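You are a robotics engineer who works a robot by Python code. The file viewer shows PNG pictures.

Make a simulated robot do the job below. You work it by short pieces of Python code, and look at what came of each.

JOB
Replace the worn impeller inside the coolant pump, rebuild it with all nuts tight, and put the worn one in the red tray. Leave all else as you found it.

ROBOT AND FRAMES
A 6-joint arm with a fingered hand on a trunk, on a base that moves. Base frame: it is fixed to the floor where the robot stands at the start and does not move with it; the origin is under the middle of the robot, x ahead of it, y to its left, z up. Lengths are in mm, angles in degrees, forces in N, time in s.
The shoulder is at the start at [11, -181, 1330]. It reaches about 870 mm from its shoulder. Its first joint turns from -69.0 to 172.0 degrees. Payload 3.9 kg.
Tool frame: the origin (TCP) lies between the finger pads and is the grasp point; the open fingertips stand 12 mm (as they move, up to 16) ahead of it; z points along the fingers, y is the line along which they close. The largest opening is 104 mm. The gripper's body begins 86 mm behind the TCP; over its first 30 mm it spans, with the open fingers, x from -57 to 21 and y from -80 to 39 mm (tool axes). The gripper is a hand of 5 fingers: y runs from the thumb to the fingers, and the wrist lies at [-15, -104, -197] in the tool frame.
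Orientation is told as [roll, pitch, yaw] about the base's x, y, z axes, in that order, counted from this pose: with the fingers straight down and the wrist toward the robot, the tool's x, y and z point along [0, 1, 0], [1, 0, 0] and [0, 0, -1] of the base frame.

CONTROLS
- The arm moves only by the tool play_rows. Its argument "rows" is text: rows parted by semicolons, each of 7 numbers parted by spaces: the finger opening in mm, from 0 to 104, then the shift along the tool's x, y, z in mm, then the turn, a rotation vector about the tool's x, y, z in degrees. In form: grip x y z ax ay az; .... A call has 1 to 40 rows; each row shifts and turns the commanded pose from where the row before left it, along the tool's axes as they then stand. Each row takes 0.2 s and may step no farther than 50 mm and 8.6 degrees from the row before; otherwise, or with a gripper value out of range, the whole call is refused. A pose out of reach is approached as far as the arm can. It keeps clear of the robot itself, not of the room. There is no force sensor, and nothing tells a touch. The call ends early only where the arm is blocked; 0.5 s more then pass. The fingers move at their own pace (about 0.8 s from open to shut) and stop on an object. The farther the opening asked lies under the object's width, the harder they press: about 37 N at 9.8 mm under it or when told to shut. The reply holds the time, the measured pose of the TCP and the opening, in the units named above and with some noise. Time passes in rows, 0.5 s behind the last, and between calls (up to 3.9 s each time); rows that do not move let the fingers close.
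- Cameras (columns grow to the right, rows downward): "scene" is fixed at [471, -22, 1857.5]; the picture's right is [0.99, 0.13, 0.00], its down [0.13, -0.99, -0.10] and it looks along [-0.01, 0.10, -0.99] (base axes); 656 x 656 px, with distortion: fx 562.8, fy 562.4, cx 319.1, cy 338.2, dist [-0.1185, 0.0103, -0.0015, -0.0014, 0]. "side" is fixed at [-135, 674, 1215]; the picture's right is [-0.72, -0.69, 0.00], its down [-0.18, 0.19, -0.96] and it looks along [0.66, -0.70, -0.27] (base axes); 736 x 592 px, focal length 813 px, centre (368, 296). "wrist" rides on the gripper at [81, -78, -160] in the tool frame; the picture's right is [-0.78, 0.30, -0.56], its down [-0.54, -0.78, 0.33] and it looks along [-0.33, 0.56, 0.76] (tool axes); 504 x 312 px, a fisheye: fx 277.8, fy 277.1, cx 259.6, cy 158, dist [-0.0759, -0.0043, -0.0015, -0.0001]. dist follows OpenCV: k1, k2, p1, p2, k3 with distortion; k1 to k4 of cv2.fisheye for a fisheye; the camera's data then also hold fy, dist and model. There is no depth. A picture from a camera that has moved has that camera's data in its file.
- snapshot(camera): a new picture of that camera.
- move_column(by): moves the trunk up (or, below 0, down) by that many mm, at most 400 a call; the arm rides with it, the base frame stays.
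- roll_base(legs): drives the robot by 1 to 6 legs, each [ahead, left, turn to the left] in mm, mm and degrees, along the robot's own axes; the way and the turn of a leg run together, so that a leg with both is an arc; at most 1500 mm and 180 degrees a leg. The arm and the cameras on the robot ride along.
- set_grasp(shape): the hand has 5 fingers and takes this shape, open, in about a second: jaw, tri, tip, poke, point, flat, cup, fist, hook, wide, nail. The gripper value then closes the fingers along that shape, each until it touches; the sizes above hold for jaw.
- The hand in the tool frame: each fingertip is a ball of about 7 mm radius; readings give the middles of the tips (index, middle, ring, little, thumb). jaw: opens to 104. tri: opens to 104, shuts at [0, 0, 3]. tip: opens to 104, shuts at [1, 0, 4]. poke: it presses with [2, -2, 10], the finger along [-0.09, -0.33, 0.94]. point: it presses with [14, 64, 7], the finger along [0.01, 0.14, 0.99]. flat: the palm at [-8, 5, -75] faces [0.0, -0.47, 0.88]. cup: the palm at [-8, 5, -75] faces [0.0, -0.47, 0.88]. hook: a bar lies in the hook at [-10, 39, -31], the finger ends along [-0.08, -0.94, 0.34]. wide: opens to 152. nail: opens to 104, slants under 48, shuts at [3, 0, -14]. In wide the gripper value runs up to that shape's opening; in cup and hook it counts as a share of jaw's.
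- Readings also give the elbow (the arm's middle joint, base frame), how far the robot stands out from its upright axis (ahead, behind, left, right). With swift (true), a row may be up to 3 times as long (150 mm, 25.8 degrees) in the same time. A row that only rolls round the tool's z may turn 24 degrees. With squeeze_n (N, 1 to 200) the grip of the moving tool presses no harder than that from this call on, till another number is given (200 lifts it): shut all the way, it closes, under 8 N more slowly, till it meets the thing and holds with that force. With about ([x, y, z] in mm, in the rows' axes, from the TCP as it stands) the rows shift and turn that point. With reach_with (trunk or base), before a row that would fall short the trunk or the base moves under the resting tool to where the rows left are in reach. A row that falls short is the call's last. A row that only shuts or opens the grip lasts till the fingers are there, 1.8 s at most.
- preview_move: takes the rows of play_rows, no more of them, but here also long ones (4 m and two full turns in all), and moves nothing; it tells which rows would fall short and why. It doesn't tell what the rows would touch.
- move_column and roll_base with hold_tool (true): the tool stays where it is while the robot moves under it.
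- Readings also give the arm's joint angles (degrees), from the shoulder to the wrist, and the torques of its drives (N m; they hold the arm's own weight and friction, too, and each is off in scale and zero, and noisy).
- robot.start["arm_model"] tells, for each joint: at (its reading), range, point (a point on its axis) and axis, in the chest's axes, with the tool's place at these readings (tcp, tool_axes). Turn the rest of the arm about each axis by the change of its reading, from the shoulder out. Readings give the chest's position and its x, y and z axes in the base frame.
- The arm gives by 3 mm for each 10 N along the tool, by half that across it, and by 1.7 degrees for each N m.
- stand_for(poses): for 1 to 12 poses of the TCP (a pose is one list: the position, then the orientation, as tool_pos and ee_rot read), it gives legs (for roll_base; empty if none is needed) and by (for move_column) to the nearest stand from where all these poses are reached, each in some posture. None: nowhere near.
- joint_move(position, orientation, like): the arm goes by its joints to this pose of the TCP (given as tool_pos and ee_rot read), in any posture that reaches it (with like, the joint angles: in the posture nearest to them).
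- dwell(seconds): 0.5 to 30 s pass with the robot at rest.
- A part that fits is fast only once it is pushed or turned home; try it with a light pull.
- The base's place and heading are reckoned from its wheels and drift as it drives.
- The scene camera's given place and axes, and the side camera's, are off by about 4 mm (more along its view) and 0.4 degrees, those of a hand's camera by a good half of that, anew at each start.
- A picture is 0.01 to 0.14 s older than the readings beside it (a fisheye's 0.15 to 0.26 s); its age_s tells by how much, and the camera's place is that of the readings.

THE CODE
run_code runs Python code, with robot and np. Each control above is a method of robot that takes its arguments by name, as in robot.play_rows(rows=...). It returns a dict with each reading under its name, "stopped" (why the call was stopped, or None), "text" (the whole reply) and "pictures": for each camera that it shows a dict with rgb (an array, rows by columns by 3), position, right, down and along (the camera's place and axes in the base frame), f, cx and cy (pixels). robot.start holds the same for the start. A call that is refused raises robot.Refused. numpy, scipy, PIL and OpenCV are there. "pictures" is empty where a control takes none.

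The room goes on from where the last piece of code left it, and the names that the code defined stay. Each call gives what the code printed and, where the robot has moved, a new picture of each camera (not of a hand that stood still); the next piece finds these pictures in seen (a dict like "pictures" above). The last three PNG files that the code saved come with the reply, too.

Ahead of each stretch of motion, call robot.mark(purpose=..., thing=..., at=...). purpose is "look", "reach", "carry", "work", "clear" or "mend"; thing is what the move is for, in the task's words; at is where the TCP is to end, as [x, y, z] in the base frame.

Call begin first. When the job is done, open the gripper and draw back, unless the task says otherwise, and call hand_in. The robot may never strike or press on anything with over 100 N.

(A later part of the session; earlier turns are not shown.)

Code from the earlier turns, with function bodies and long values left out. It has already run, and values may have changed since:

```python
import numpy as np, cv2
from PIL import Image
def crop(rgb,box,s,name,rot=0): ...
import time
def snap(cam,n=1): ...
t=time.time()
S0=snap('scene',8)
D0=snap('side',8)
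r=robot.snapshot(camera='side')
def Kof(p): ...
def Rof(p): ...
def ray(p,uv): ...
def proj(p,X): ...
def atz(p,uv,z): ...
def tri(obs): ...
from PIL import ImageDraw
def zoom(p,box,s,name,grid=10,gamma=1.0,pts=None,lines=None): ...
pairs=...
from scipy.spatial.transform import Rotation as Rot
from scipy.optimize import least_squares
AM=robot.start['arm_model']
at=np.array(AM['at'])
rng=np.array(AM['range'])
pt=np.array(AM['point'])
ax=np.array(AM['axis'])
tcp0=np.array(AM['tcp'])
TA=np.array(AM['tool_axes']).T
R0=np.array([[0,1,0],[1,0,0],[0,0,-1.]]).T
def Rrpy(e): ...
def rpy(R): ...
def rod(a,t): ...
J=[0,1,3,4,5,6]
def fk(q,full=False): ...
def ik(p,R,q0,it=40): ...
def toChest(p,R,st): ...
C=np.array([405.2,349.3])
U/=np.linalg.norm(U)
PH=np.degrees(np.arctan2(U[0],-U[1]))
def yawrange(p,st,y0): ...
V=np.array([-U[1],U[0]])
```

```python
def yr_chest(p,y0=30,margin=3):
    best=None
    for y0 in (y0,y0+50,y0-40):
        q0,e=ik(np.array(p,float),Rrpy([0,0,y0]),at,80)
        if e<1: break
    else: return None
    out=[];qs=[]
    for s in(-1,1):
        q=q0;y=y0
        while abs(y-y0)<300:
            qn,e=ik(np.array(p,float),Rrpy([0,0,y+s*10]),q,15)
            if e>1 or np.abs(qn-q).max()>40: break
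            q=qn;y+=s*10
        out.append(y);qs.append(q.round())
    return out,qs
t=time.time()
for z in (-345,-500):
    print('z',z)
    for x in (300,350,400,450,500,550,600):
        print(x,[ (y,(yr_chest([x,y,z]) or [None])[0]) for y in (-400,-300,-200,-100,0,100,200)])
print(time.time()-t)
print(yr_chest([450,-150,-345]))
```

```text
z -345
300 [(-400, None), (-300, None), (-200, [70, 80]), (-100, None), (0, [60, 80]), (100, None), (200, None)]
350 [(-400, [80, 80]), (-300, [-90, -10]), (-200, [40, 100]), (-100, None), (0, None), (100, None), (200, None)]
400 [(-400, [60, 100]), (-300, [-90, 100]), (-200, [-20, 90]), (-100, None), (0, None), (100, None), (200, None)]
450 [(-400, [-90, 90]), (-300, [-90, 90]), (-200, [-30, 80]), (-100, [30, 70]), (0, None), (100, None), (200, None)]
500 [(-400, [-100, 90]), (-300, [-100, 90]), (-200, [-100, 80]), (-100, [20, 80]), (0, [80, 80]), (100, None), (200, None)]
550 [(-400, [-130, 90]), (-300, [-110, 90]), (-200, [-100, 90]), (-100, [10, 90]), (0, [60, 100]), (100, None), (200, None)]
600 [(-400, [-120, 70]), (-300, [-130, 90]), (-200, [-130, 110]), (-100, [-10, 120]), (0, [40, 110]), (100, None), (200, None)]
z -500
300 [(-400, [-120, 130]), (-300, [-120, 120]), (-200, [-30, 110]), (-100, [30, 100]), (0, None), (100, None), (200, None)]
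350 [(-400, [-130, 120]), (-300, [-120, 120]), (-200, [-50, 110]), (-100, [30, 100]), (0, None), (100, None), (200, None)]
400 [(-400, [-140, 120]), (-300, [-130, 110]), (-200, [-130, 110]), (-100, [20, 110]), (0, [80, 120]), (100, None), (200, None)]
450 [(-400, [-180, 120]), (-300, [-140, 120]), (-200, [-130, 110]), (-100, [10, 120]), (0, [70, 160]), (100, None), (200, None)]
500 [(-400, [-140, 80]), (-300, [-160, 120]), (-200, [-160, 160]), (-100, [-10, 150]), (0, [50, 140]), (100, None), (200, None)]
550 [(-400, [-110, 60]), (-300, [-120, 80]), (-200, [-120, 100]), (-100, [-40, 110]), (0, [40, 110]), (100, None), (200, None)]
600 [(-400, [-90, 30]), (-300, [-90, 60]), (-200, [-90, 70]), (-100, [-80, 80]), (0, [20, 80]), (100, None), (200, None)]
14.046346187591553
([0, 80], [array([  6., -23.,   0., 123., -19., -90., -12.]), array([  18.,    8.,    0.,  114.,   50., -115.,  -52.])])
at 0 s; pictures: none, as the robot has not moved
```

```python
def yrange(p,st,y0,step=5):
    pc,Rc=toChest(p,Rrpy([0,0,y0]),st); q0,e=ik(pc,Rc,at,80)
    if e>1: return None
    out=[]
    for s in(-1,1):
        q=q0;y=y0
        while abs(y-y0)<300:
            pc,Rc=toChest(p,Rrpy([0,0,y+s*step]),st); qn,e=ik(pc,Rc,q,12)
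            if e>1 or np.abs(qn-q).max()>5*step: break
            q=qn;y+=s*step
        out.append(y)
    return out
NI=np.array([564.5,596.5]);TR=np.array([275,650.])
for (v,l,h) in [(500,142,38),(520,160,38),(540,160,38),(500,200,33),(520,200,33),(500,240,28),(520,240,28),(540,100,45),(520,200,45)]:
    b=C-V*v-U*l; st=(b[0],b[1],h,1354)
    o=[yrange([*(C+U*s),z],st,h+20,10) for s,z in((-68,1015),(68,1015),(0,1010),(0,1070))]
    far=[zc for zc in (1354,1300,1250,1200,1150) if ik(*toChest([*NI,845],Rrpy([0,0,35]),(b[0],b[1],h,zc)),at,100)[1]<1]
    print((v,l,h),b.round(),o,far,yrange([*TR,850],st,h+50,10))
def circ(c,r,z,n=60):
    a=np.linspace(0,2*np.pi,n); return np.c_[c[0]+r*np.cos(a),c[1]+r*np.sin(a),np.full(n,z)]
# side-camera model (shifted onto its own rays)
def near_on_ray(p,uv,X):
    d=ray(p,uv);return p['position']+d*((X-p['position'])@d)
nL=near_on_ray(D0,(90.6,355.7),np.array([383.85,413.89,1018.9]));nR=near_on_ray(D0,(205.4,308.3),np.array([426.53,284.51,1017.9]));cc=near_on_ray(D0,(152.7,318.7),np.array([404.93,349.49,1027.66]))
print(nL,nR,cc)
L=[circ(nL,15,1018.3),circ(nL,15,1007.5),circ(nL,10.5,1002),circ(nL,12,1002),circ(nL,12,998),circ(nL,12,989),circ(nL,12,977),circ(nL,12,965),circ(nL,12,953),
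   circ(nR,15,1018.3),circ(cc,26.5,1027.5),circ(cc,36,1002),circ(cc,50,998),circ(cc,50,989),circ(cc,50,941),circ(cc,50,919)]
zoom(D0,(60,295,240,490),7,'a.png',gamma=0.8,lines=[proj(D0,x) for x in L])
```

```text
(500, 142, 38) [-114.  327.] [[-62, 128], [-42, 138], [-52, 128], [-42, 128]] [1300, 1250, 1200, 1150] [88, 148]
(520, 160, 38) [-139.  338.] [[-62, 128], [-52, 128], [-52, 128], [-32, 128]] [1250, 1200, 1150] [68, 148]
(540, 160, 38) [-158.  332.] [[-62, 128], [-52, 128], [-52, 128], [-42, 118]] [1200, 1150] [68, 138]
(500, 200, 33) [-132.  383.] [[-57, 123], [-37, 63], [-57, 123], [-37, 123]] [1250, 1200, 1150] [83, 153]
(520, 200, 33) [-151.  376.] [[-67, 123], [-57, 123], [-57, 123], [-47, 113]] [1200, 1150] [73, 143]
(500, 240, 28) [-145.  421.] [[-72, 118], [-62, 118], [-62, 118], [-52, 108]] [1250, 1200, 1150] [78, 158]
(520, 240, 28) [-164.  414.] [[-72, 118], [-72, 118], [-72, 118], [-52, 108]] [1200, 1150] [78, 148]
(540, 100, 45) [-139.  275.] [[-55, 135], None, [-45, 135], [-25, 135]] [1200, 1150] [55, 135]
(520, 200, 45) [-151.  376.] [[-45, 145], None, None, None] [1300, 1250, 1200, 1150] [25, 175]
[ 384.52  414.88 1019.36] [ 427.58  285.83 1018.3 ] [ 405.63  350.45 1028.04]
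at 0 s; pictures: a.png
```

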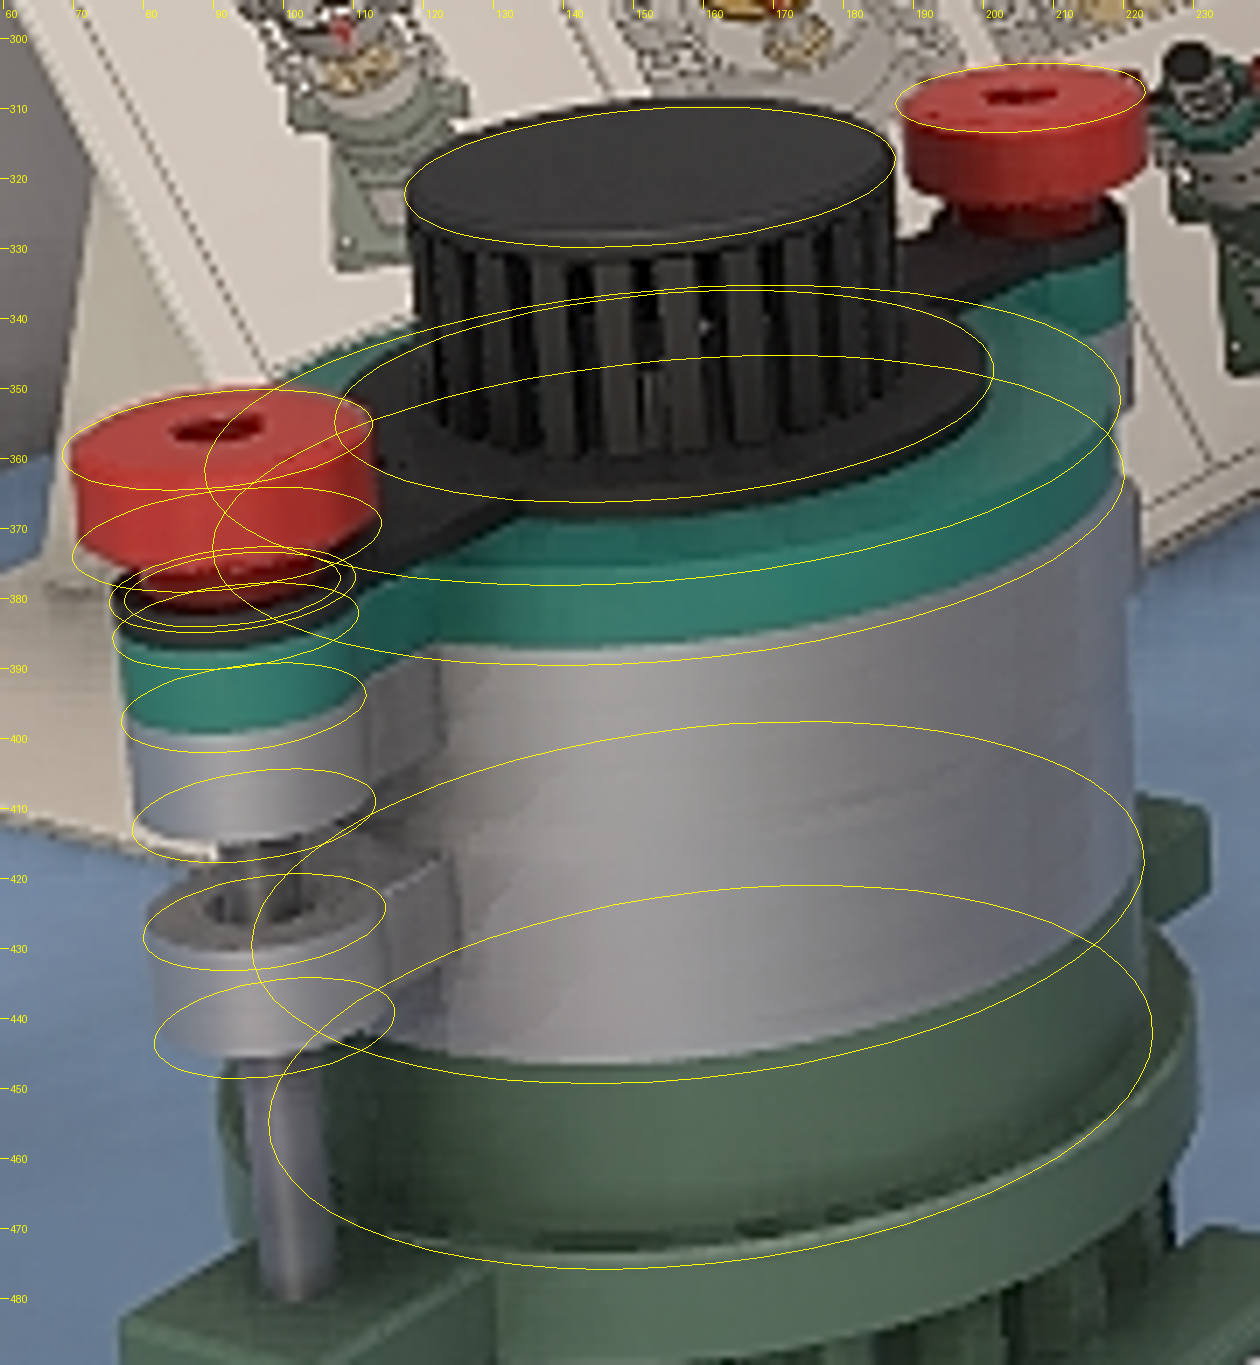

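```python
cmd={'p':np.array(robot.start['tool_pos'],float),'R':Rrpy(robot.start['ee_rot']),'g':104.}
def mkrows(seq,p=None,R=None):
    p=cmd['p'] if p is None else p; R=cmd['R'] if R is None else R
    rows=[]
    for (pn,Rn,g) in seq:
        d=R.T@(np.array(pn)-p); w=np.degrees(Rot.from_matrix(R.T@Rn).as_rotvec())
        rows.append('%.1f %.3f %.3f %.3f %.3f %.3f %.3f'%(g,*d,*w)); p=np.array(pn,float);R=Rn
    return rows
def Y(y): return Rrpy([0,0,y])
for p in ([458.6,-262.4,990],[412.2,-390.2,990],[435.4,-326.3,985]):
  for s in (-1,1):
    seq=[(p,Y(0),60)]+[(p,Y(s*y),60) for y in range(10,130,10)]
    r=robot.preview_move(rows=';'.join(mkrows(seq))); print(p,s,r['text'][:500])
print(robot.stand_for(poses=[[383.85,413.89,1015,0,0,-30],[383.85,413.89,1015,0,0,110],[426,284,1015,0,0,-30],[426,284,1015,0,0,110],[564,596,845,0,0,40],[275,650,850,0,0,90]])['text'])
```

```text
[458.6, -262.4, 990] -1 would fall short: row 6, 7, 8, 9, 10, 11, 12, 13 (row 6: the arm would meet the robot's body; short by 0.0 mm and 3.0 degrees; no clear posture reaches the last pose from here; it does with the base 141.0 mm ahead and 141.0 to the left; it does with the tool turned by [8.0, -29.0, 0.0] degrees about the base axes; with reach_with the robot looks for a place from which the rows are in reach)
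fingertips at the last pose, as now bent (base frame): [[436.0, -314.0, 987.0], [421.0, -306.0, 986.0], [4
[458.6, -262.4, 990] 1 would fall short: row 11, 12, 13 (row 11: joint 5 at its end (1 is at the shoulder); short by 2.0 mm and 8.0 degrees; the last pose is in reach with the trunk moved by -200.0 mm; with reach_with the robot looks for a place from which the rows are in reach)
fingertips at the last pose, as now bent (base frame): [[426.0, -213.0, 987.0], [440.0, -204.0, 986.0], [455.0, -195.0, 990.0], [469.0, -190.0, 1009.0], [490.0, -312.0, 988.0]]
[412.2, -390.2, 990] -1 would fall short: row 11, 12, 13 (row 11: joint 5 at its end (1 is at the shoulder); short by 3.0 mm and 6.0 degrees; no clear posture reaches the last pose from here; it does with the base 71.0 mm ahead and 71.0 to the left; it does with the tool turned by [13.0, -7.0, 0.0] degrees about the base axes; with reach_with the robot looks for a place from which the rows are in reach)
fingertips at the last pose, as now bent (base frame): [[390.0, -442.0, 987.0], [375.0, -434.0, 986.0], [360.0, -426.
[412.2, -390.2, 990] 1 would fall short: row 12, 13 (row 12: joint 5 at its end (1 is at the shoulder); short by 2.0 mm and 11.0 degrees; the last pose is in reach with the trunk moved by -50.0 mm; with reach_with the robot looks for a place from which the rows are in reach)
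fingertips at the last pose, as now bent (base frame): [[380.0, -341.0, 987.0], [394.0, -332.0, 986.0], [409.0, -323.0, 990.0], [423.0, -318.0, 1009.0], [444.0, -439.0, 988.0]]
[435.4, -326.3, 985] -1 would fall short: row 12, 13 (row 12: joint 5 at its end (1 is at the shoulder); short by 2.0 mm and 11.0 degrees; no clear posture reaches the last pose from here; it does with the base -71.0 mm ahead and 71.0 to the left; it does with the tool turned by [-7.0, -13.0, 0.0] degrees about the base axes; with reach_with the robot looks for a place from which the rows are in reach)
fingertips at the last pose, as now bent (base frame): [[413.0, -378.0, 982.0], [398.0, -370.0, 981.0], [383.0, -362.0
[435.4, -326.3, 985] 1 would fall short: row 11, 12, 13 (row 11: joint 5 at its end (1 is at the shoulder); short by 2.0 mm and 3.0 degrees; the last pose is in reach with the trunk moved by -50.0 mm; with reach_with the robot looks for a place from which the rows are in reach)
fingertips at the last pose, as now bent (base frame): [[403.0, -277.0, 982.0], [417.0, -268.0, 981.0], [432.0, -259.0, 985.0], [446.0, -254.0, 1004.0], [466.0, -375.0, 983.0]]
legs: [[-225.0, 225.0, 0.0], [0.0, 0.0, 60.0]]
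by: -300.0
at 0 s; pictures: scene, wrist, side
```

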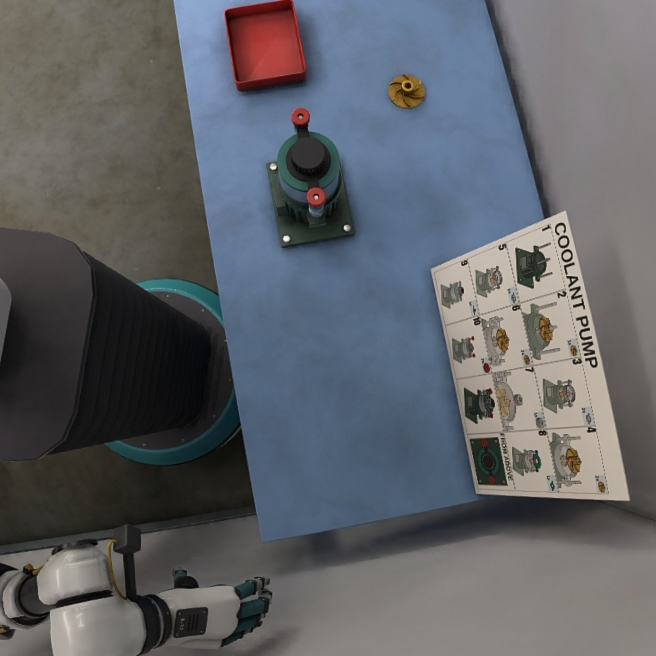

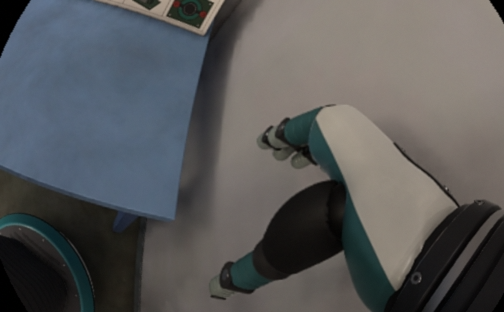

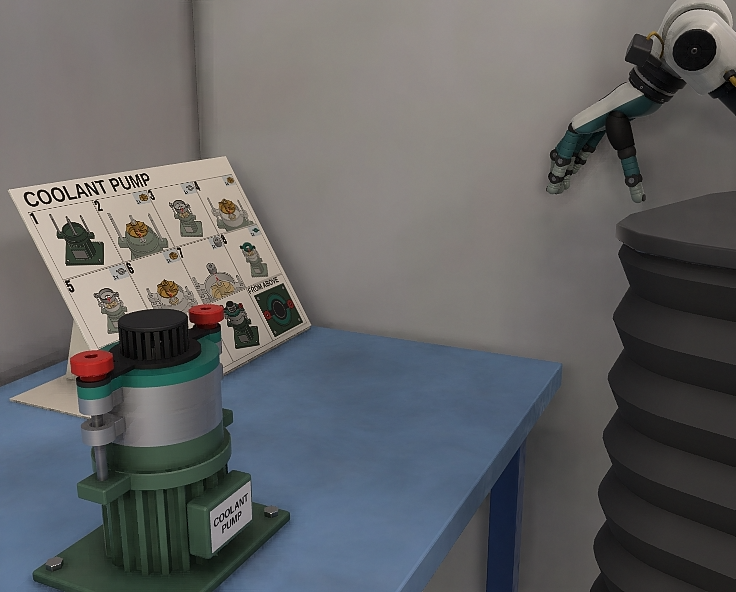

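```python
def show(r):
    print('t',r['time'],'pos',r['tool_pos'],'rot',r['ee_rot'],'w',r['width'],'stop',r['stopped'],'q',r['joint angles'],'tau',r['joint torques'],'chest',r['chest position'])
robot.mark(purpose='reach',thing='coolant pump',at=[332,334,1091])
r=robot.move_column(by=24); show(r)
r=robot.roll_base(legs=[[-135,328,0],[0,0,38]]); show(r)
r=robot.set_grasp(shape='tri'); print(r['text'])
```

```text
t 1.1 pos [372.2, -285.2, 1089.5] rot [0.1, -0.1, -0.1] w 103.6 stop None q [1.0, 35.6, 0.0, 143.6, 28.6, -100.4, 28.4] tau [7.25, 7.51, 0.7, 4.96, -0.85, 0.56, 0.11] chest [-29.7, -4.5, 1351.2]
t 5.5 pos [335.1, 326.9, 1089.5] rot [0.1, 0.0, 38.1] w 103.6 stop None q [1.0, 35.6, 0.0, 143.7, 28.6, -100.6, 28.5] tau [6.77, 7.5, 0.31, 5.14, -0.83, 0.74, 0.15] chest [-156.6, 299.9, 1351.1]
time: 6.5
tool_pos: [335.1, 326.5, 1089.4]
ee_rot: [0.1, 0.0, 38.1]
width: 101.9
shape: tri
fingertips: [[9.4, 58.2, 2.7], [-9.3, 59.3, 4.2], [-24.7, -7.0, -52.8], [-37.3, -9.4, -55.3], [0.3, -59.0, 2.6]]
joint angles: [1.0, 35.6, 0.0, 143.8, 28.6, -100.5, 28.5]
joint torques: [7.08, 6.4, 0.21, 5.04, -0.93, 0.59, 0.0]
elbow: [130.1, 53.1, 1081.0]
trunk travel left (down, up): [-455.0, 2.0]
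robot x, y, heading: [-135.4, 319.2, 38.1]
stands out: [448.0, 295.0, 288.0, 452.0]
chest position: [-156.5, 300.0, 1351.1]
chest axes: [[0.7863, 0.6179, -0.0001], [-0.6178, 0.7863, 0.003], [0.0019, -0.0023, 1.0]]
at 6 s; pictures: scene, wrist, side
```

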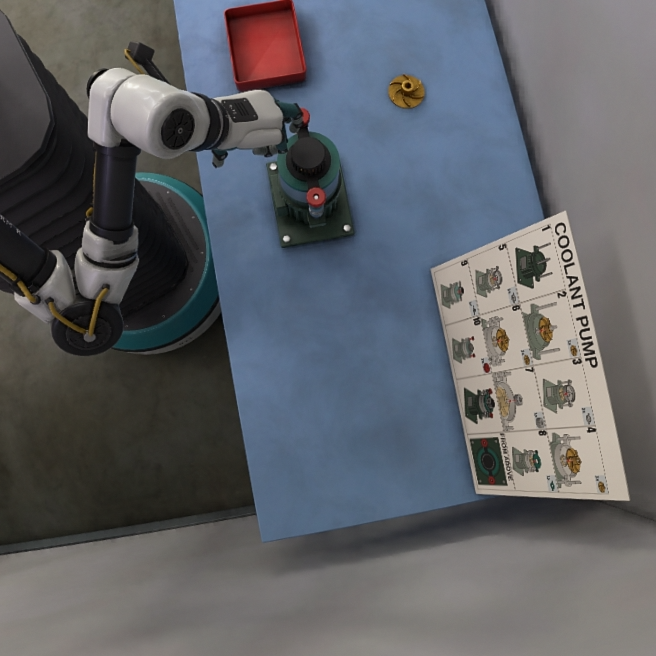

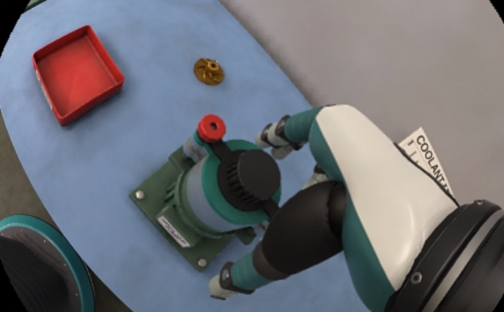

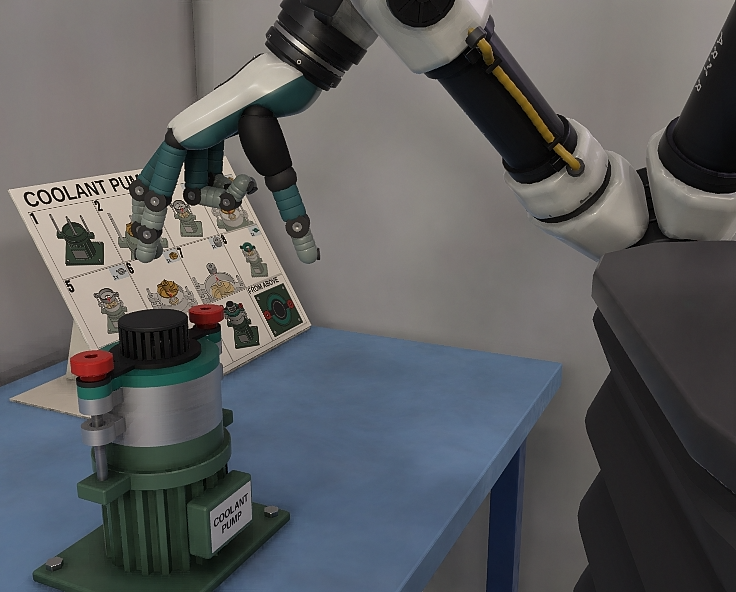

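```python
last=r
def pose(r): return np.array(r['tool_pos'],float),Rrpy(r['ee_rot'])
def tips(r):
    p,R=pose(r); return p+np.array(r['fingertips'])@R.T
W1=snap('wrist',4);S1=snap('scene',4);D1=snap('side',4); r1=r
print(robot.snapshot(camera='wrist').keys())
print({k:v for k,v in W1.items() if k!='rgb'})
def ball(p,X,rad=7):
    d=X-p['position'];d/=np.linalg.norm(d);a=np.cross(d,[0.1,0.2,1]);a/=np.linalg.norm(a);b=np.cross(d,a)
    t=np.linspace(0,2*np.pi,30);return proj(p,X+rad*(np.outer(np.cos(t),a)+np.outer(np.sin(t),b)))
T=tips(r)
zoom(D1,(120,160,330,280),7,'a.png',gamma=0.8,lines=[ball(D1,x) for x in T])
feat={'nutL':[383.85,413.89,1018.9],'nutR':[426.53,284.51,1018],'str':[404.93,349.49,1027.7],'boltNR':[373.6,262.3,837],'imp':[564.5,596.5,824]}
zoom(W1,(120,50,330,312),5.5,'b.png',gamma=0.8,lines=[ball(W1,x) for x in T],pts=proj(W1,list(feat.values())))
zoom(S1,(200,85,340,185),9,'c.png',gamma=0.8,lines=[ball(S1,x) for x in T])
```

```text
dict_keys(['stopped', 'text', 'taken', 'pictures'])
{'position': array([ 224.3,  342.9, 1251.1]), 'right': array([ 0.71, -0.43,  0.56]), 'down': array([-0.28, -0.9 , -0.33]), 'along': array([ 0.64,  0.08, -0.76]), 'f': 277.8, 'cx': 259.6, 'cy': 158.0, 'fy': 277.1, 'dist': array([-0.08, -0.  , -0.  , -0.  ]), 'model': 'fisheye', 'age_s': 0.194}
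at 6 s; pictures: a.png, b.png, c.png
```

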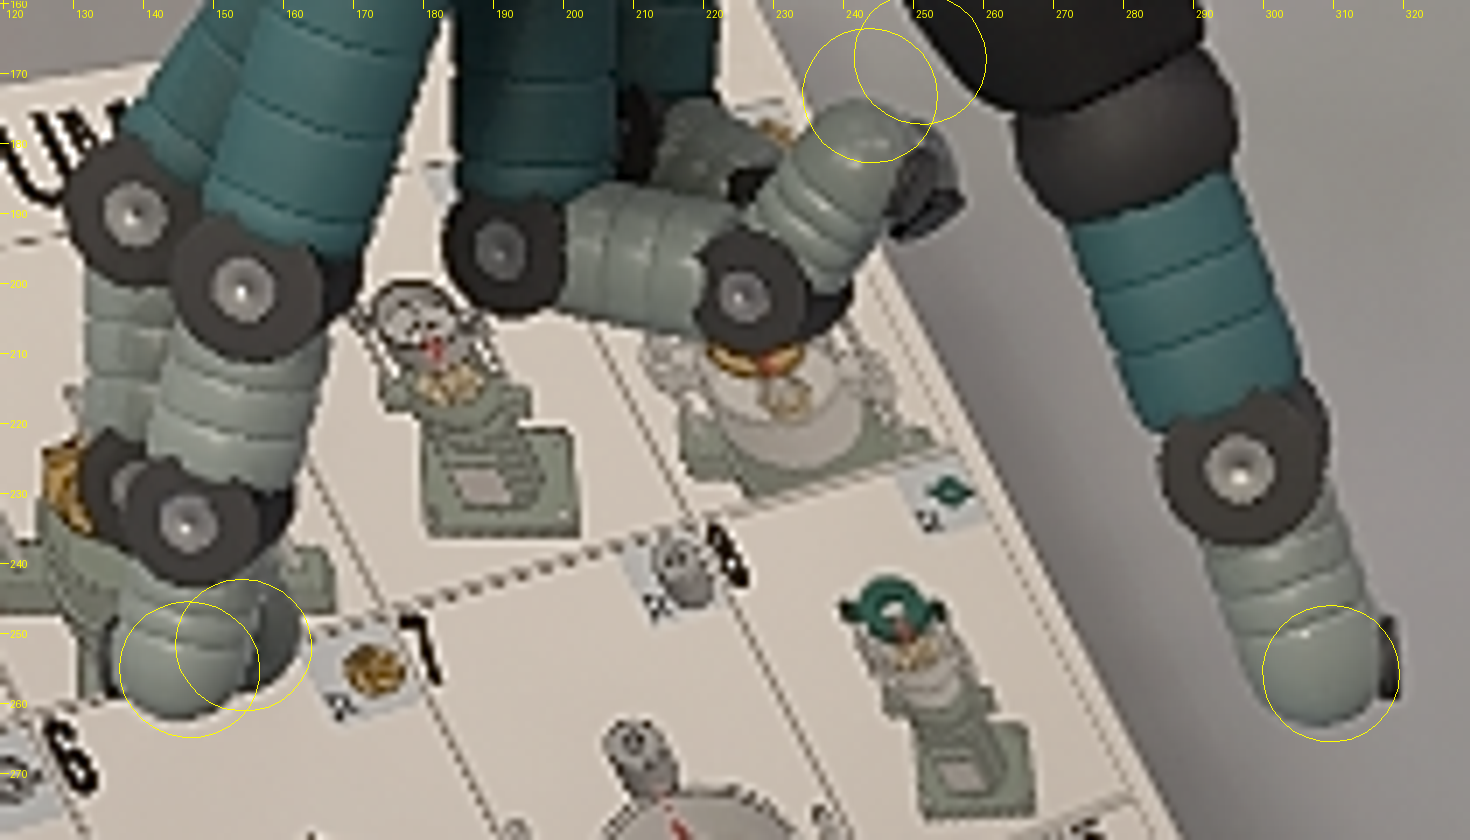

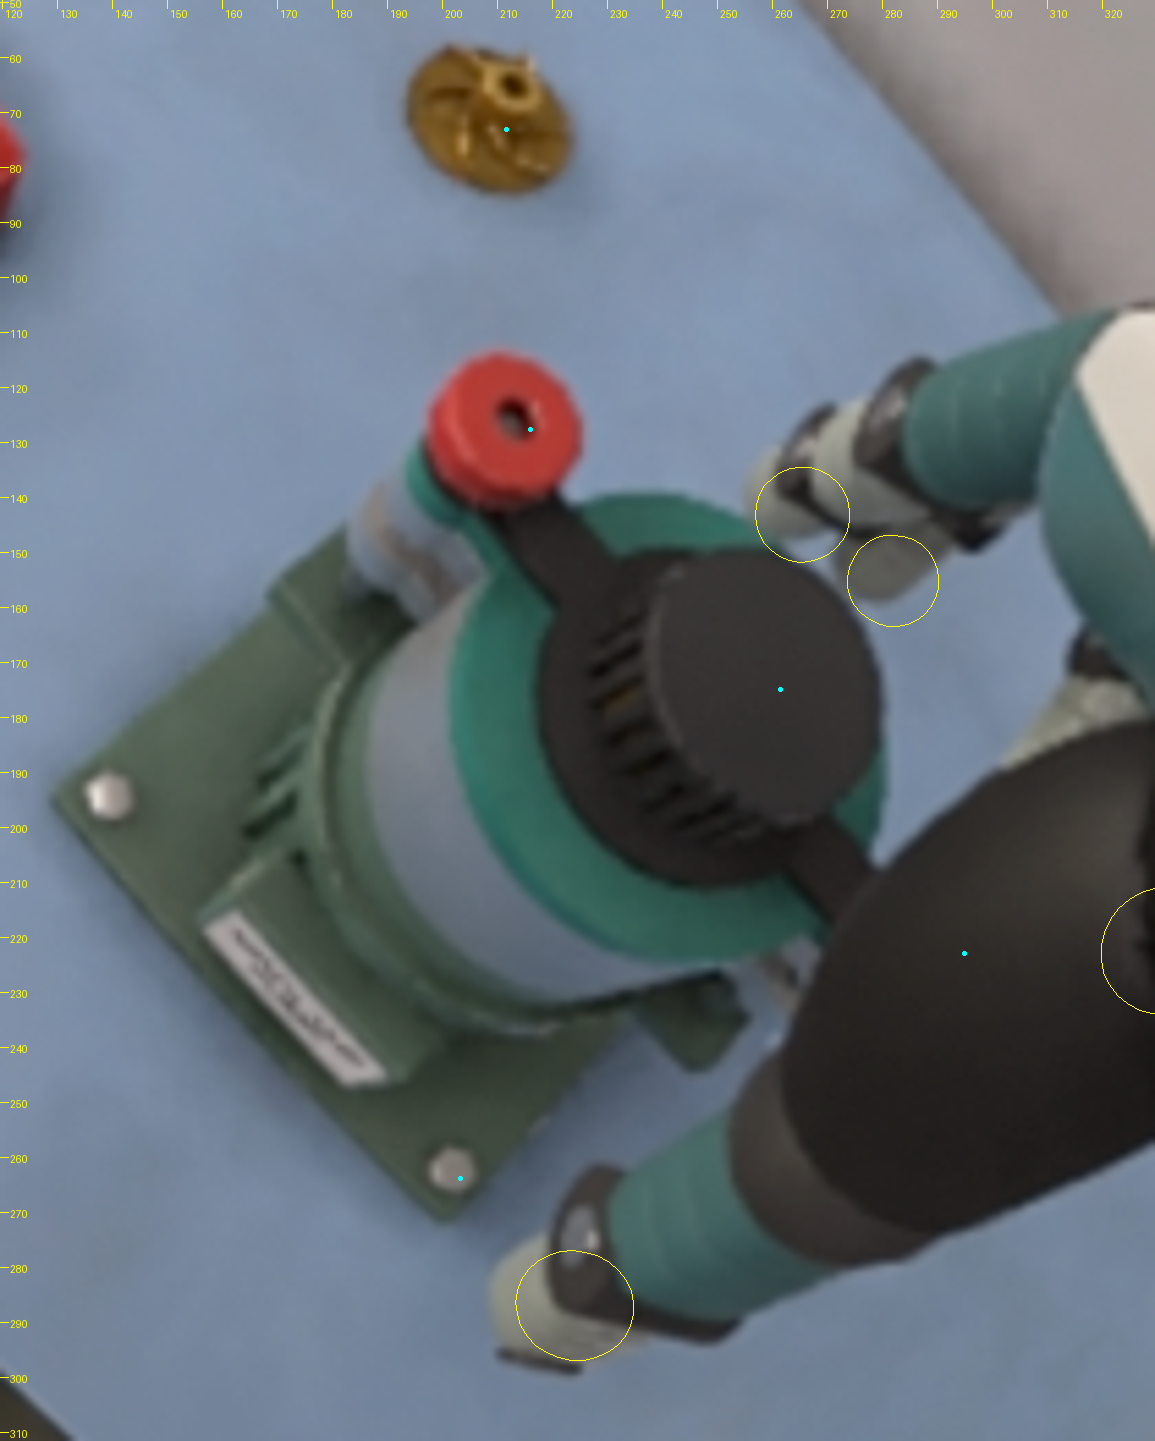

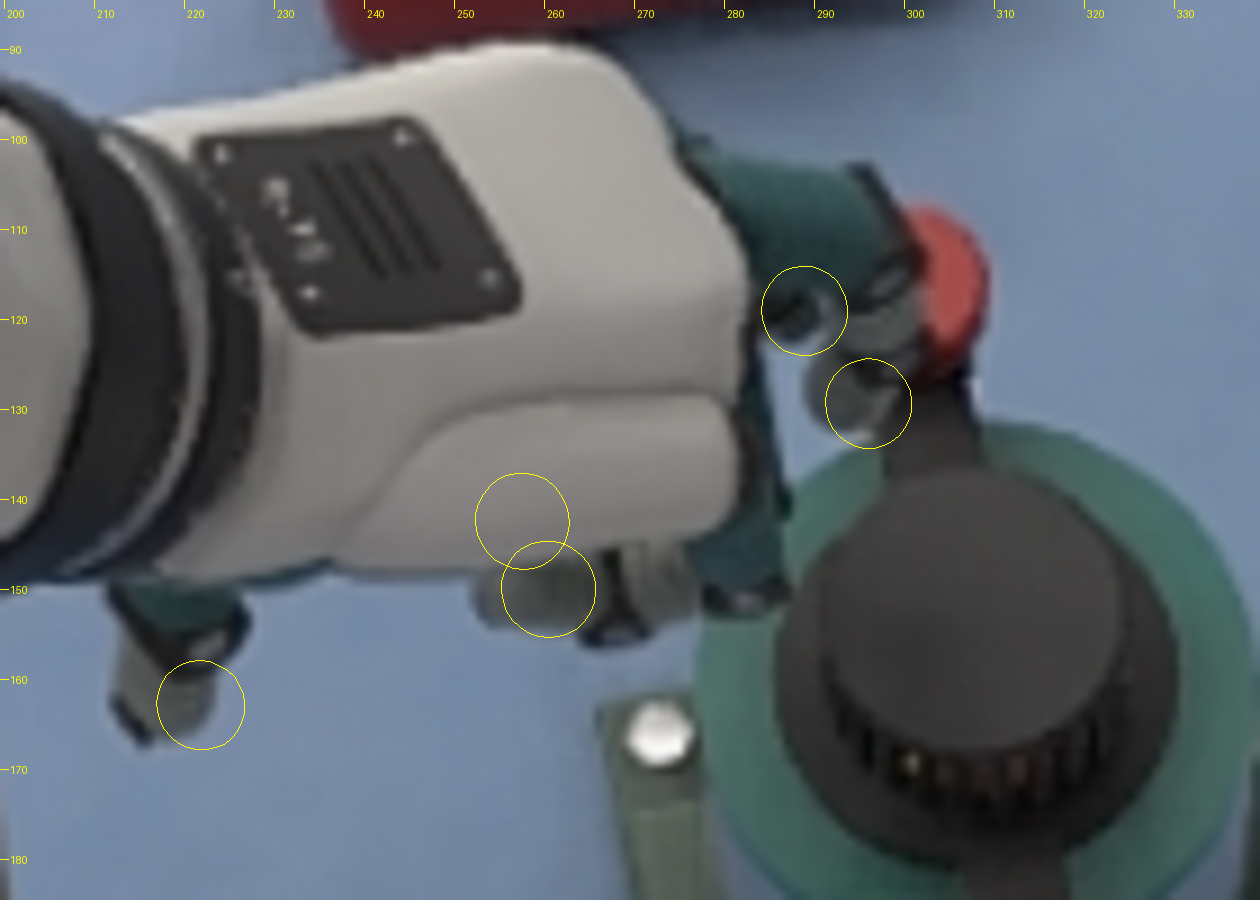

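```python
OBS=[]  # (camkind, pic, name or 3D point, uv, sigma)
def add(kind,pic,what,uv,s=0.5): OBS.append((kind,pic,what,np.array(uv,float),s))
for k,(a,b) in pairs.items():
    if k=='boltNL': continue
    s=0.4 if k in('nutL','nutR','strainer','boltNR') else 1.2
    add('scene',S0,k,a,s);add('side',D0,k,b,s)
add('scene',S0,'boltNL',(272.8,165.8),.4); add('side',D0,'boltFL',(54.3,561.3),.4); add('scene',S0,'boltFR',(346.6,227.3),.4)
add('scene',S0,'hubN',(407.3,85.0),.4)
for k,uv,s in [('nutL',(212.6,125.7),.4),('strainer',(258.5,174.3),.8),('boltNL',(139.5,194.2),.5),('boltNR',(201.8,262.2),.5),('hubN',(212.7,65.0),.5),('baseNR',(200.3,271.3),1.2)]: add('wrist',W1,k,uv,s)
T=tips(r1)
add('side',D1,T[0],(144.3,252.8),.7);add('side',D1,T[1],(152.3,249.2),.7);add('side',D1,T[4],(307.9,253.7),.7)
add('wrist',W1,T[0],(263.2,139.2),1.);add('wrist',W1,T[1],(279.5,150.6),1.);add('wrist',W1,T[4],(219,284.5),1.5)
add('scene',S1,T[4],(218.4,162.1),.7);add('scene',S1,T[1],(293.7,128.0),.7)
PT={k:tri([(S0,a),(D0,b)])[0] for k,(a,b) in pairs.items() if k!='boltNL'}
PT.update(boltNL=atz(S0,(272.8,165.8),837),boltFL=atz(D0,(54.3,561.3),837),boltFR=atz(S0,(346.6,227.3),837),hubN=atz(S0,(407.3,85),846))
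CAL=np.zeros(21)
def fix(p,kind=None,cal=None):
    cal=CAL if cal is None else cal
    if kind is None: kind={'fisheye':'wrist','radial':'scene'}.get(p.get('model'),'side')
    i={'scene':0,'side':6,'wrist':12}[kind]; R=Rof(p); 
    pos=p['position']+cal[i:i+3]@R; R=rod_v(np.radians(cal[i+3:i+6]))@R
    if kind!='wrist':
        G=rod(np.array([0,0,1.]),np.radians(cal[20])); c=np.array([-135,320,0.])
        pos=G@(pos-c)+c+np.array([cal[18],cal[19],0]); R=R@G.T
    q=dict(p);q['position']=pos;q['right'],q['down'],q['along']=R; return q
def rod_v(w):
    t=np.linalg.norm(w); return np.eye(3) if t<1e-12 else rod(w,t)
SIG=np.array([3,3,5,.3,.3,.3]*2+[1.7,1.7,2.5,.2,.2,.2]+[6,6,.4])
EXTRA=[lambda P:[(P['nutL'][2]-P['nutR'][2])/.2,*((P['nutL'][:2]+P['nutR'][:2])/2-P['strainer'][:2])/.4,
   (P['boltNL'][2]-P['boltNR'][2])/.2,(P['boltFL'][2]-P['boltNR'][2])/.2,(P['boltFR'][2]-P['boltNR'][2])/.2,
   *((P['boltNL']+P['boltFR'])[:2]/2-P['strainer'][:2])/.4,*((P['boltNR']+P['boltFL'])[:2]/2-P['strainer'][:2])/.4,(P['tableNR'][2]-P['boardBR'][2])/3]]
def BA(verbose=True):
    global CAL,PT
    names=list(PT)
    def res(x):
        cal=x[:21];P={n:x[21+3*i:24+3*i] for i,n in enumerate(names)};o=[cal/SIG];cache={}
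        for kind,pic,w,uv,s in OBS:
            if id(pic) not in cache: cache[id(pic)]=fix(pic,kind,cal)
            o.append((proj(cache[id(pic)],P[w] if isinstance(w,str) else w)-uv)/s)
        for f in EXTRA:o.append(np.array(f(P)))
        return np.concatenate(o)
    s=least_squares(res,np.r_[CAL,np.concatenate([PT[n] for n in names])],loss='soft_l1',f_scale=2)
    CAL=s.x[:21];PT={n:s.x[21+3*i:24+3*i] for i,n in enumerate(names)}
    sd=np.sqrt(np.diag(np.linalg.pinv(s.jac.T@s.jac)))
    if verbose:
        print('cal',CAL,'cost',s.cost,len(s.fun)-len(s.x))
        for i,n in enumerate(names):print(n,PT[n],sd[21+3*i:24+3*i])
        for j,(kind,pic,w,uv,sg) in enumerate(OBS):
            e=s.fun[21+2*j:23+2*j]
            if np.abs(e).max()>1.8: print('res',j,kind,w,e*sg)
BA()
```

```text
cal [ 1.2   0.88  9.87 -0.2  -0.13  0.04  1.21  2.05 -0.62 -0.06  0.    0.12  2.14  2.21  3.31  0.18 -0.12 -0.07 -0.45 -3.03  0.33] cost 13.648508494522932 44
nutL [ 385.04  413.12 1016.3 ] [0.73 0.5  0.57]
nutR [ 428.17  284.12 1016.24] [0.85 0.74 0.58]
strainer [ 406.55  348.44 1025.37] [0.71 0.53 0.58]
boltNR [375.54 262.18 834.67] [0.83 0.78 1.37]
baseNR [367.67 247.22 828.65] [1.59 1.44 2.05]
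tableNR [ 409.39 -290.67  820.56] [3.37 3.78 2.87]
boardTL [ 793.94  291.4  1083.77] [2.84 2.47 1.88]
boardTR [ 925.29 -107.97 1083.38] [4.25 3.97 2.98]
boardBR [ 783.77 -156.61  822.38] [3.85 3.84 3.21]
boltNL [329.79 398.65 834.67] [0.85 0.75 1.38]
boltFL [437.28 434.19 834.66] [1.13 0.79 1.37]
boltFR [483.52 298.12 834.67] [1.11 1.01 1.38]
hubN [563.98 598.83 842.04] [2.21 2.29 3.52]
at 6 s; pictures: none, as the robot has not moved
```

```python
from scipy.spatial.transform import Slerp
cmd['p'],cmd['R']=pose(r1); cmd['g']=102.
LOG=[]
def cyaw(): return rpy(cmd['R'])[2]
def seg(p0,R0_,g0,p1,R1,g1,v=40,w=8.3,ease=False):
    p1=np.array(p1,float); rv=Rot.from_matrix(R0_.T@R1).as_rotvec()
    n=max(1,int(np.ceil(max(np.linalg.norm(p1-p0)/v,np.degrees(np.linalg.norm(rv))/w)-1e-6)))
    return [(p0+(p1-p0)*s,R0_@Rot.from_rotvec(rv*s).as_matrix(),g0+(g1-g0)*s) for s in np.arange(1,n+1)/n]
def plan(wps):
    # wps: (pos or None, yaw/R or None, grip or None, step mm, step deg)
    p,R,g=cmd['p'],cmd['R'],cmd['g'];seq=[]
    for w in wps:
        w=list(w)+[None]*(5-len(w))
        p1=p if w[0] is None else np.array(w[0],float)
        R1=R if w[1] is None else (Y(w[1]) if np.isscalar(w[1]) else w[1])
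        g1=g if w[2] is None else w[2]
        seq+=seg(p,R,g,p1,R1,g1,w[3] or 40,w[4] or 8.3); p,R,g=p1,R1,g1
    return seq
def run(seq,quiet=False,**kw):
    global last
    for i in range(0,len(seq),40):
        s=seq[i:i+40]
        r=robot.play_rows(rows=';'.join(mkrows(s)),**kw); last=r
        cmd['p'],cmd['R'],cmd['g']=np.array(s[-1][0],float),s[-1][1],s[-1][2]
        LOG.append((dict(cmd),{k:v for k,v in r.items() if k!='pictures'}))
        p,R=pose(r)
        if not quiet or r['stopped']:
            print('t',r['time'],'pos',p,'err',p-cmd['p'],'rot',r['ee_rot'],'rerr',np.degrees(Rot.from_matrix(R@cmd['R'].T).as_rotvec()),'w',r['width'],'chestz',r['chest position'][2],'stop',r['stopped'])
        if r['stopped']: print(r['text']); raise RuntimeError('stopped')
    return r
def go(*wps,**kw): return run(plan(wps),**kw)
def pv(*wps):
    s=plan(wps); t=robot.preview_move(rows=';'.join(mkrows(s[:40])))['text']; print(len(s),t.split('\n')[0][:400])
NL=PT['nutL'][:2].copy();NR=PT['nutR'][:2].copy()
pv(([*NL,1045],0,46),([*NL,1015],0,46),(None,130))
pv(([*NL,1045],-10,46),([*NL,1015],-10,46),(None,-20))
pv(([*NR,1015],-50,46),(None,40),(None,135))
```

```text
22 would fall short: row 5, 22 (row 5: the arm would meet the robot's body; short by 12.0 mm and 4.0 degrees; another posture of the arm reaches the last pose; with reach_with the robot looks for a place from which the rows are in reach)
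9 would fall short: row 5, 6, 8, 9 (row 5: the arm would meet the robot's body; short by 9.0 mm and 4.0 degrees; another posture of the arm reaches the last pose; with reach_with the robot looks for a place from which the rows are in reach)
34 every row is in reach
at 6 s; pictures: scene, wrist, side
```

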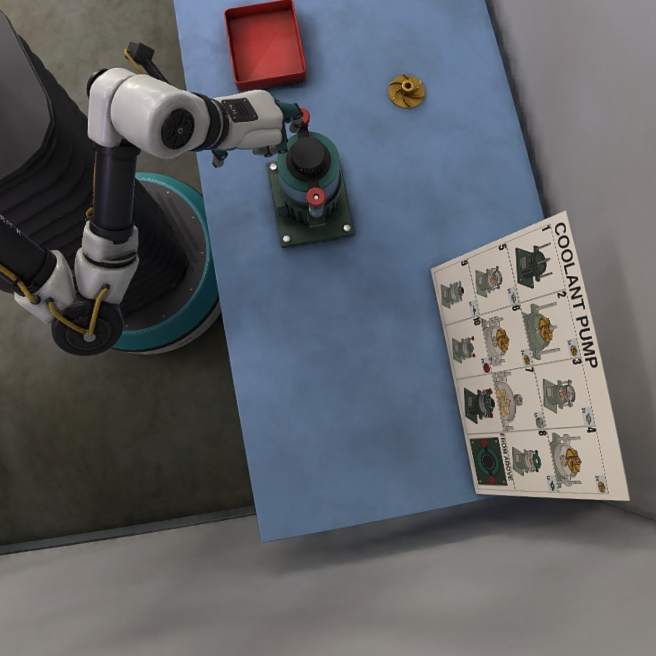

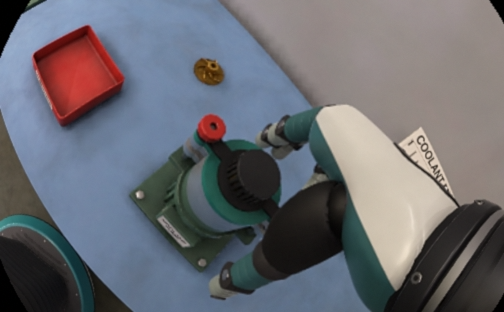

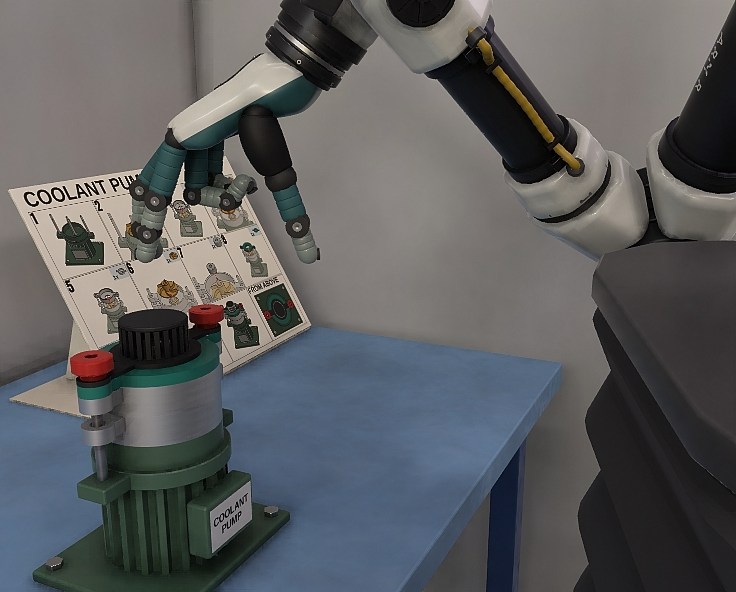

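```python
import re
def lim(p,y0,s,n=20,step=5):
    seq=[(np.array(p,float),Y(y0+s*step*i),50) for i in range(n+1)]
    t=robot.preview_move(rows=';'.join(mkrows(seq)))['text']
    m=re.search(r'would fall short: row (\d+).*?\(row \d+: ([^;]*)',t)
    return (y0+s*step*(int(m.group(1))-2),m.group(2)[:22]) if m else (y0+s*step*n,'ok')
CC=PT['strainer'][:2].copy()
for n,c in (('L',NL),('C',CC),('R',NR)):
    for z in (960,1015,1030,1050,1080):
        print(n,z,lim([*c,z],50,-1,26),lim([*c,z],60,1))
```

```text
L 960 (0, 'the arm would meet the') (135, 'joint 5 at its end (1 ')
L 1015 (5, 'the arm would meet the') (130, 'joint 5 at its end (1 ')
L 1030 (5, 'the arm would meet the') (125, 'joint 5 at its end (1 ')
L 1050 (5, 'the arm would meet the') (125, 'joint 5 at its end (1 ')
L 1080 (0, 'the arm would meet the') (120, 'joint 5 at its end (1 ')
C 960 (-75, 'joint 5 at its end (1 ') (140, 'joint 5 at its end (1 ')
C 1015 (-60, 'joint 5 at its end (1 ') (135, 'joint 5 at its end (1 ')
C 1030 (-55, 'joint 5 at its end (1 ') (130, 'joint 5 at its end (1 ')
C 1050 (-50, 'joint 5 at its end (1 ') (130, 'joint 5 at its end (1 ')
C 1080 (-45, 'joint 5 at its end (1 ') (130, 'joint 5 at its end (1 ')
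R 960 (-70, 'joint 5 at its end (1 ') (140, 'joint 5 at its end (1 ')
R 1015 (-55, 'joint 5 at its end (1 ') (135, 'joint 5 at its end (1 ')
R 1030 (-50, 'joint 5 at its end (1 ') (135, 'joint 5 at its end (1 ')
R 1050 (-45, 'joint 5 at its end (1 ') (55, "the arm can't take tha")
R 1080 (55, "the arm can't take tha") (55, "the arm can't take tha")
at 6 s; pictures: scene, wrist, side
```

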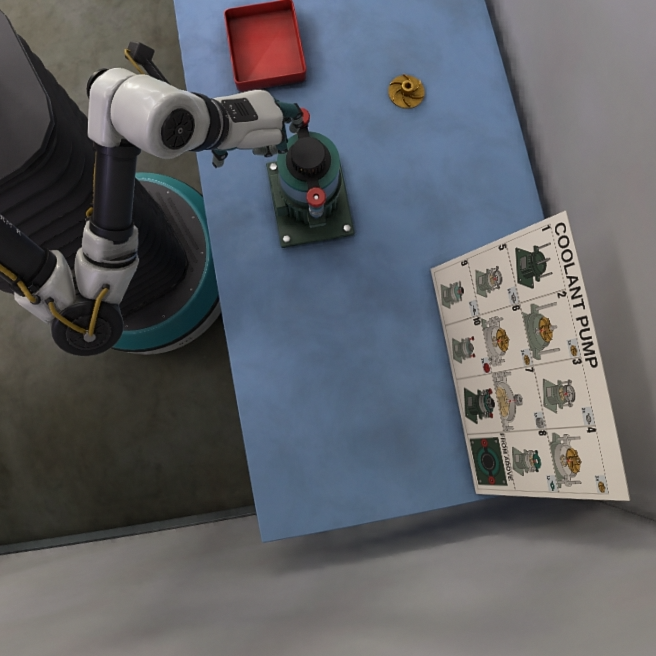

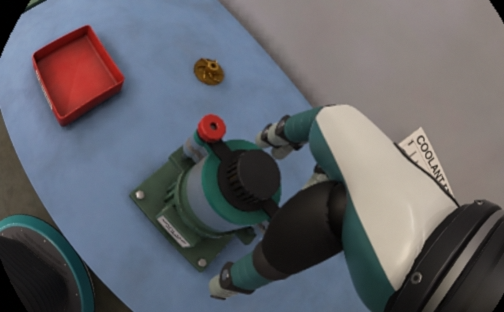

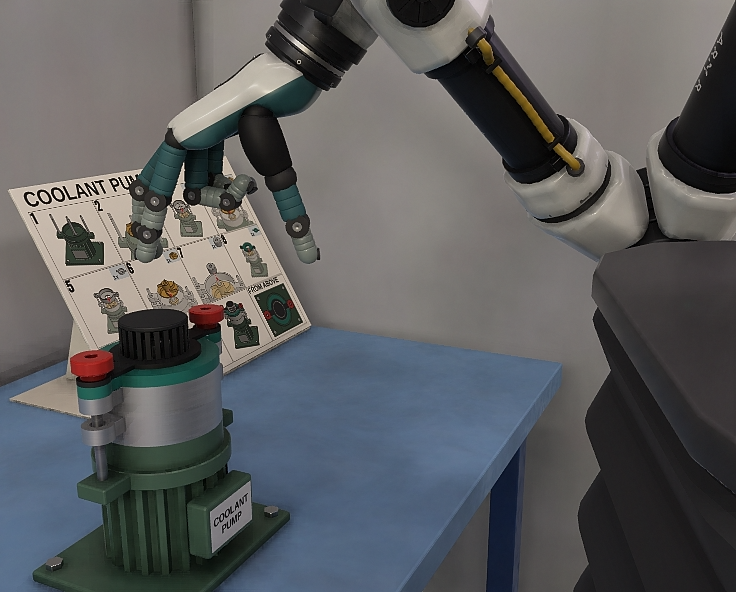

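```python
robot.mark(purpose='reach',thing='left red nut',at=[*NL,1015])
r=go(([*NL,1055],12,46),([*NL,1036],8,44,15))
print(r['fingertips'])
W2=snap('wrist',3);D2=snap('side',3);S2=snap('scene',3);r2=r
T=tips(r)
zoom(fix(D2),(30,270,170,400),8,'a.png',gamma=0.8,lines=[ball(fix(D2),x) for x in T])
zoom(W2,(190,130,330,290),7,'b.png',gamma=0.8,lines=[ball(fix(W2),x) for x in T]+[proj(fix(W2),circ(NL,r_,PT['nutL'][2])) for r_ in(14.5,4.5)])
```

```text
t 8.9 pos [ 383.3  416.5 1037. ] err [-1.74  3.38  1.  ] rot [-0.1, 0.2, 8.2] rerr [-0.13  0.18  0.2 ] w 43.3 chestz 1351.7 stop None
[[9.1, 28.8, 4.1], [-8.5, 28.3, 4.1], [-25.3, -6.9, -55.3], [-36.3, -8.4, -62.6], [0.0, -30.1, 3.3]]
at 9 s; pictures: scene, wrist, side, a.png, b.png
```

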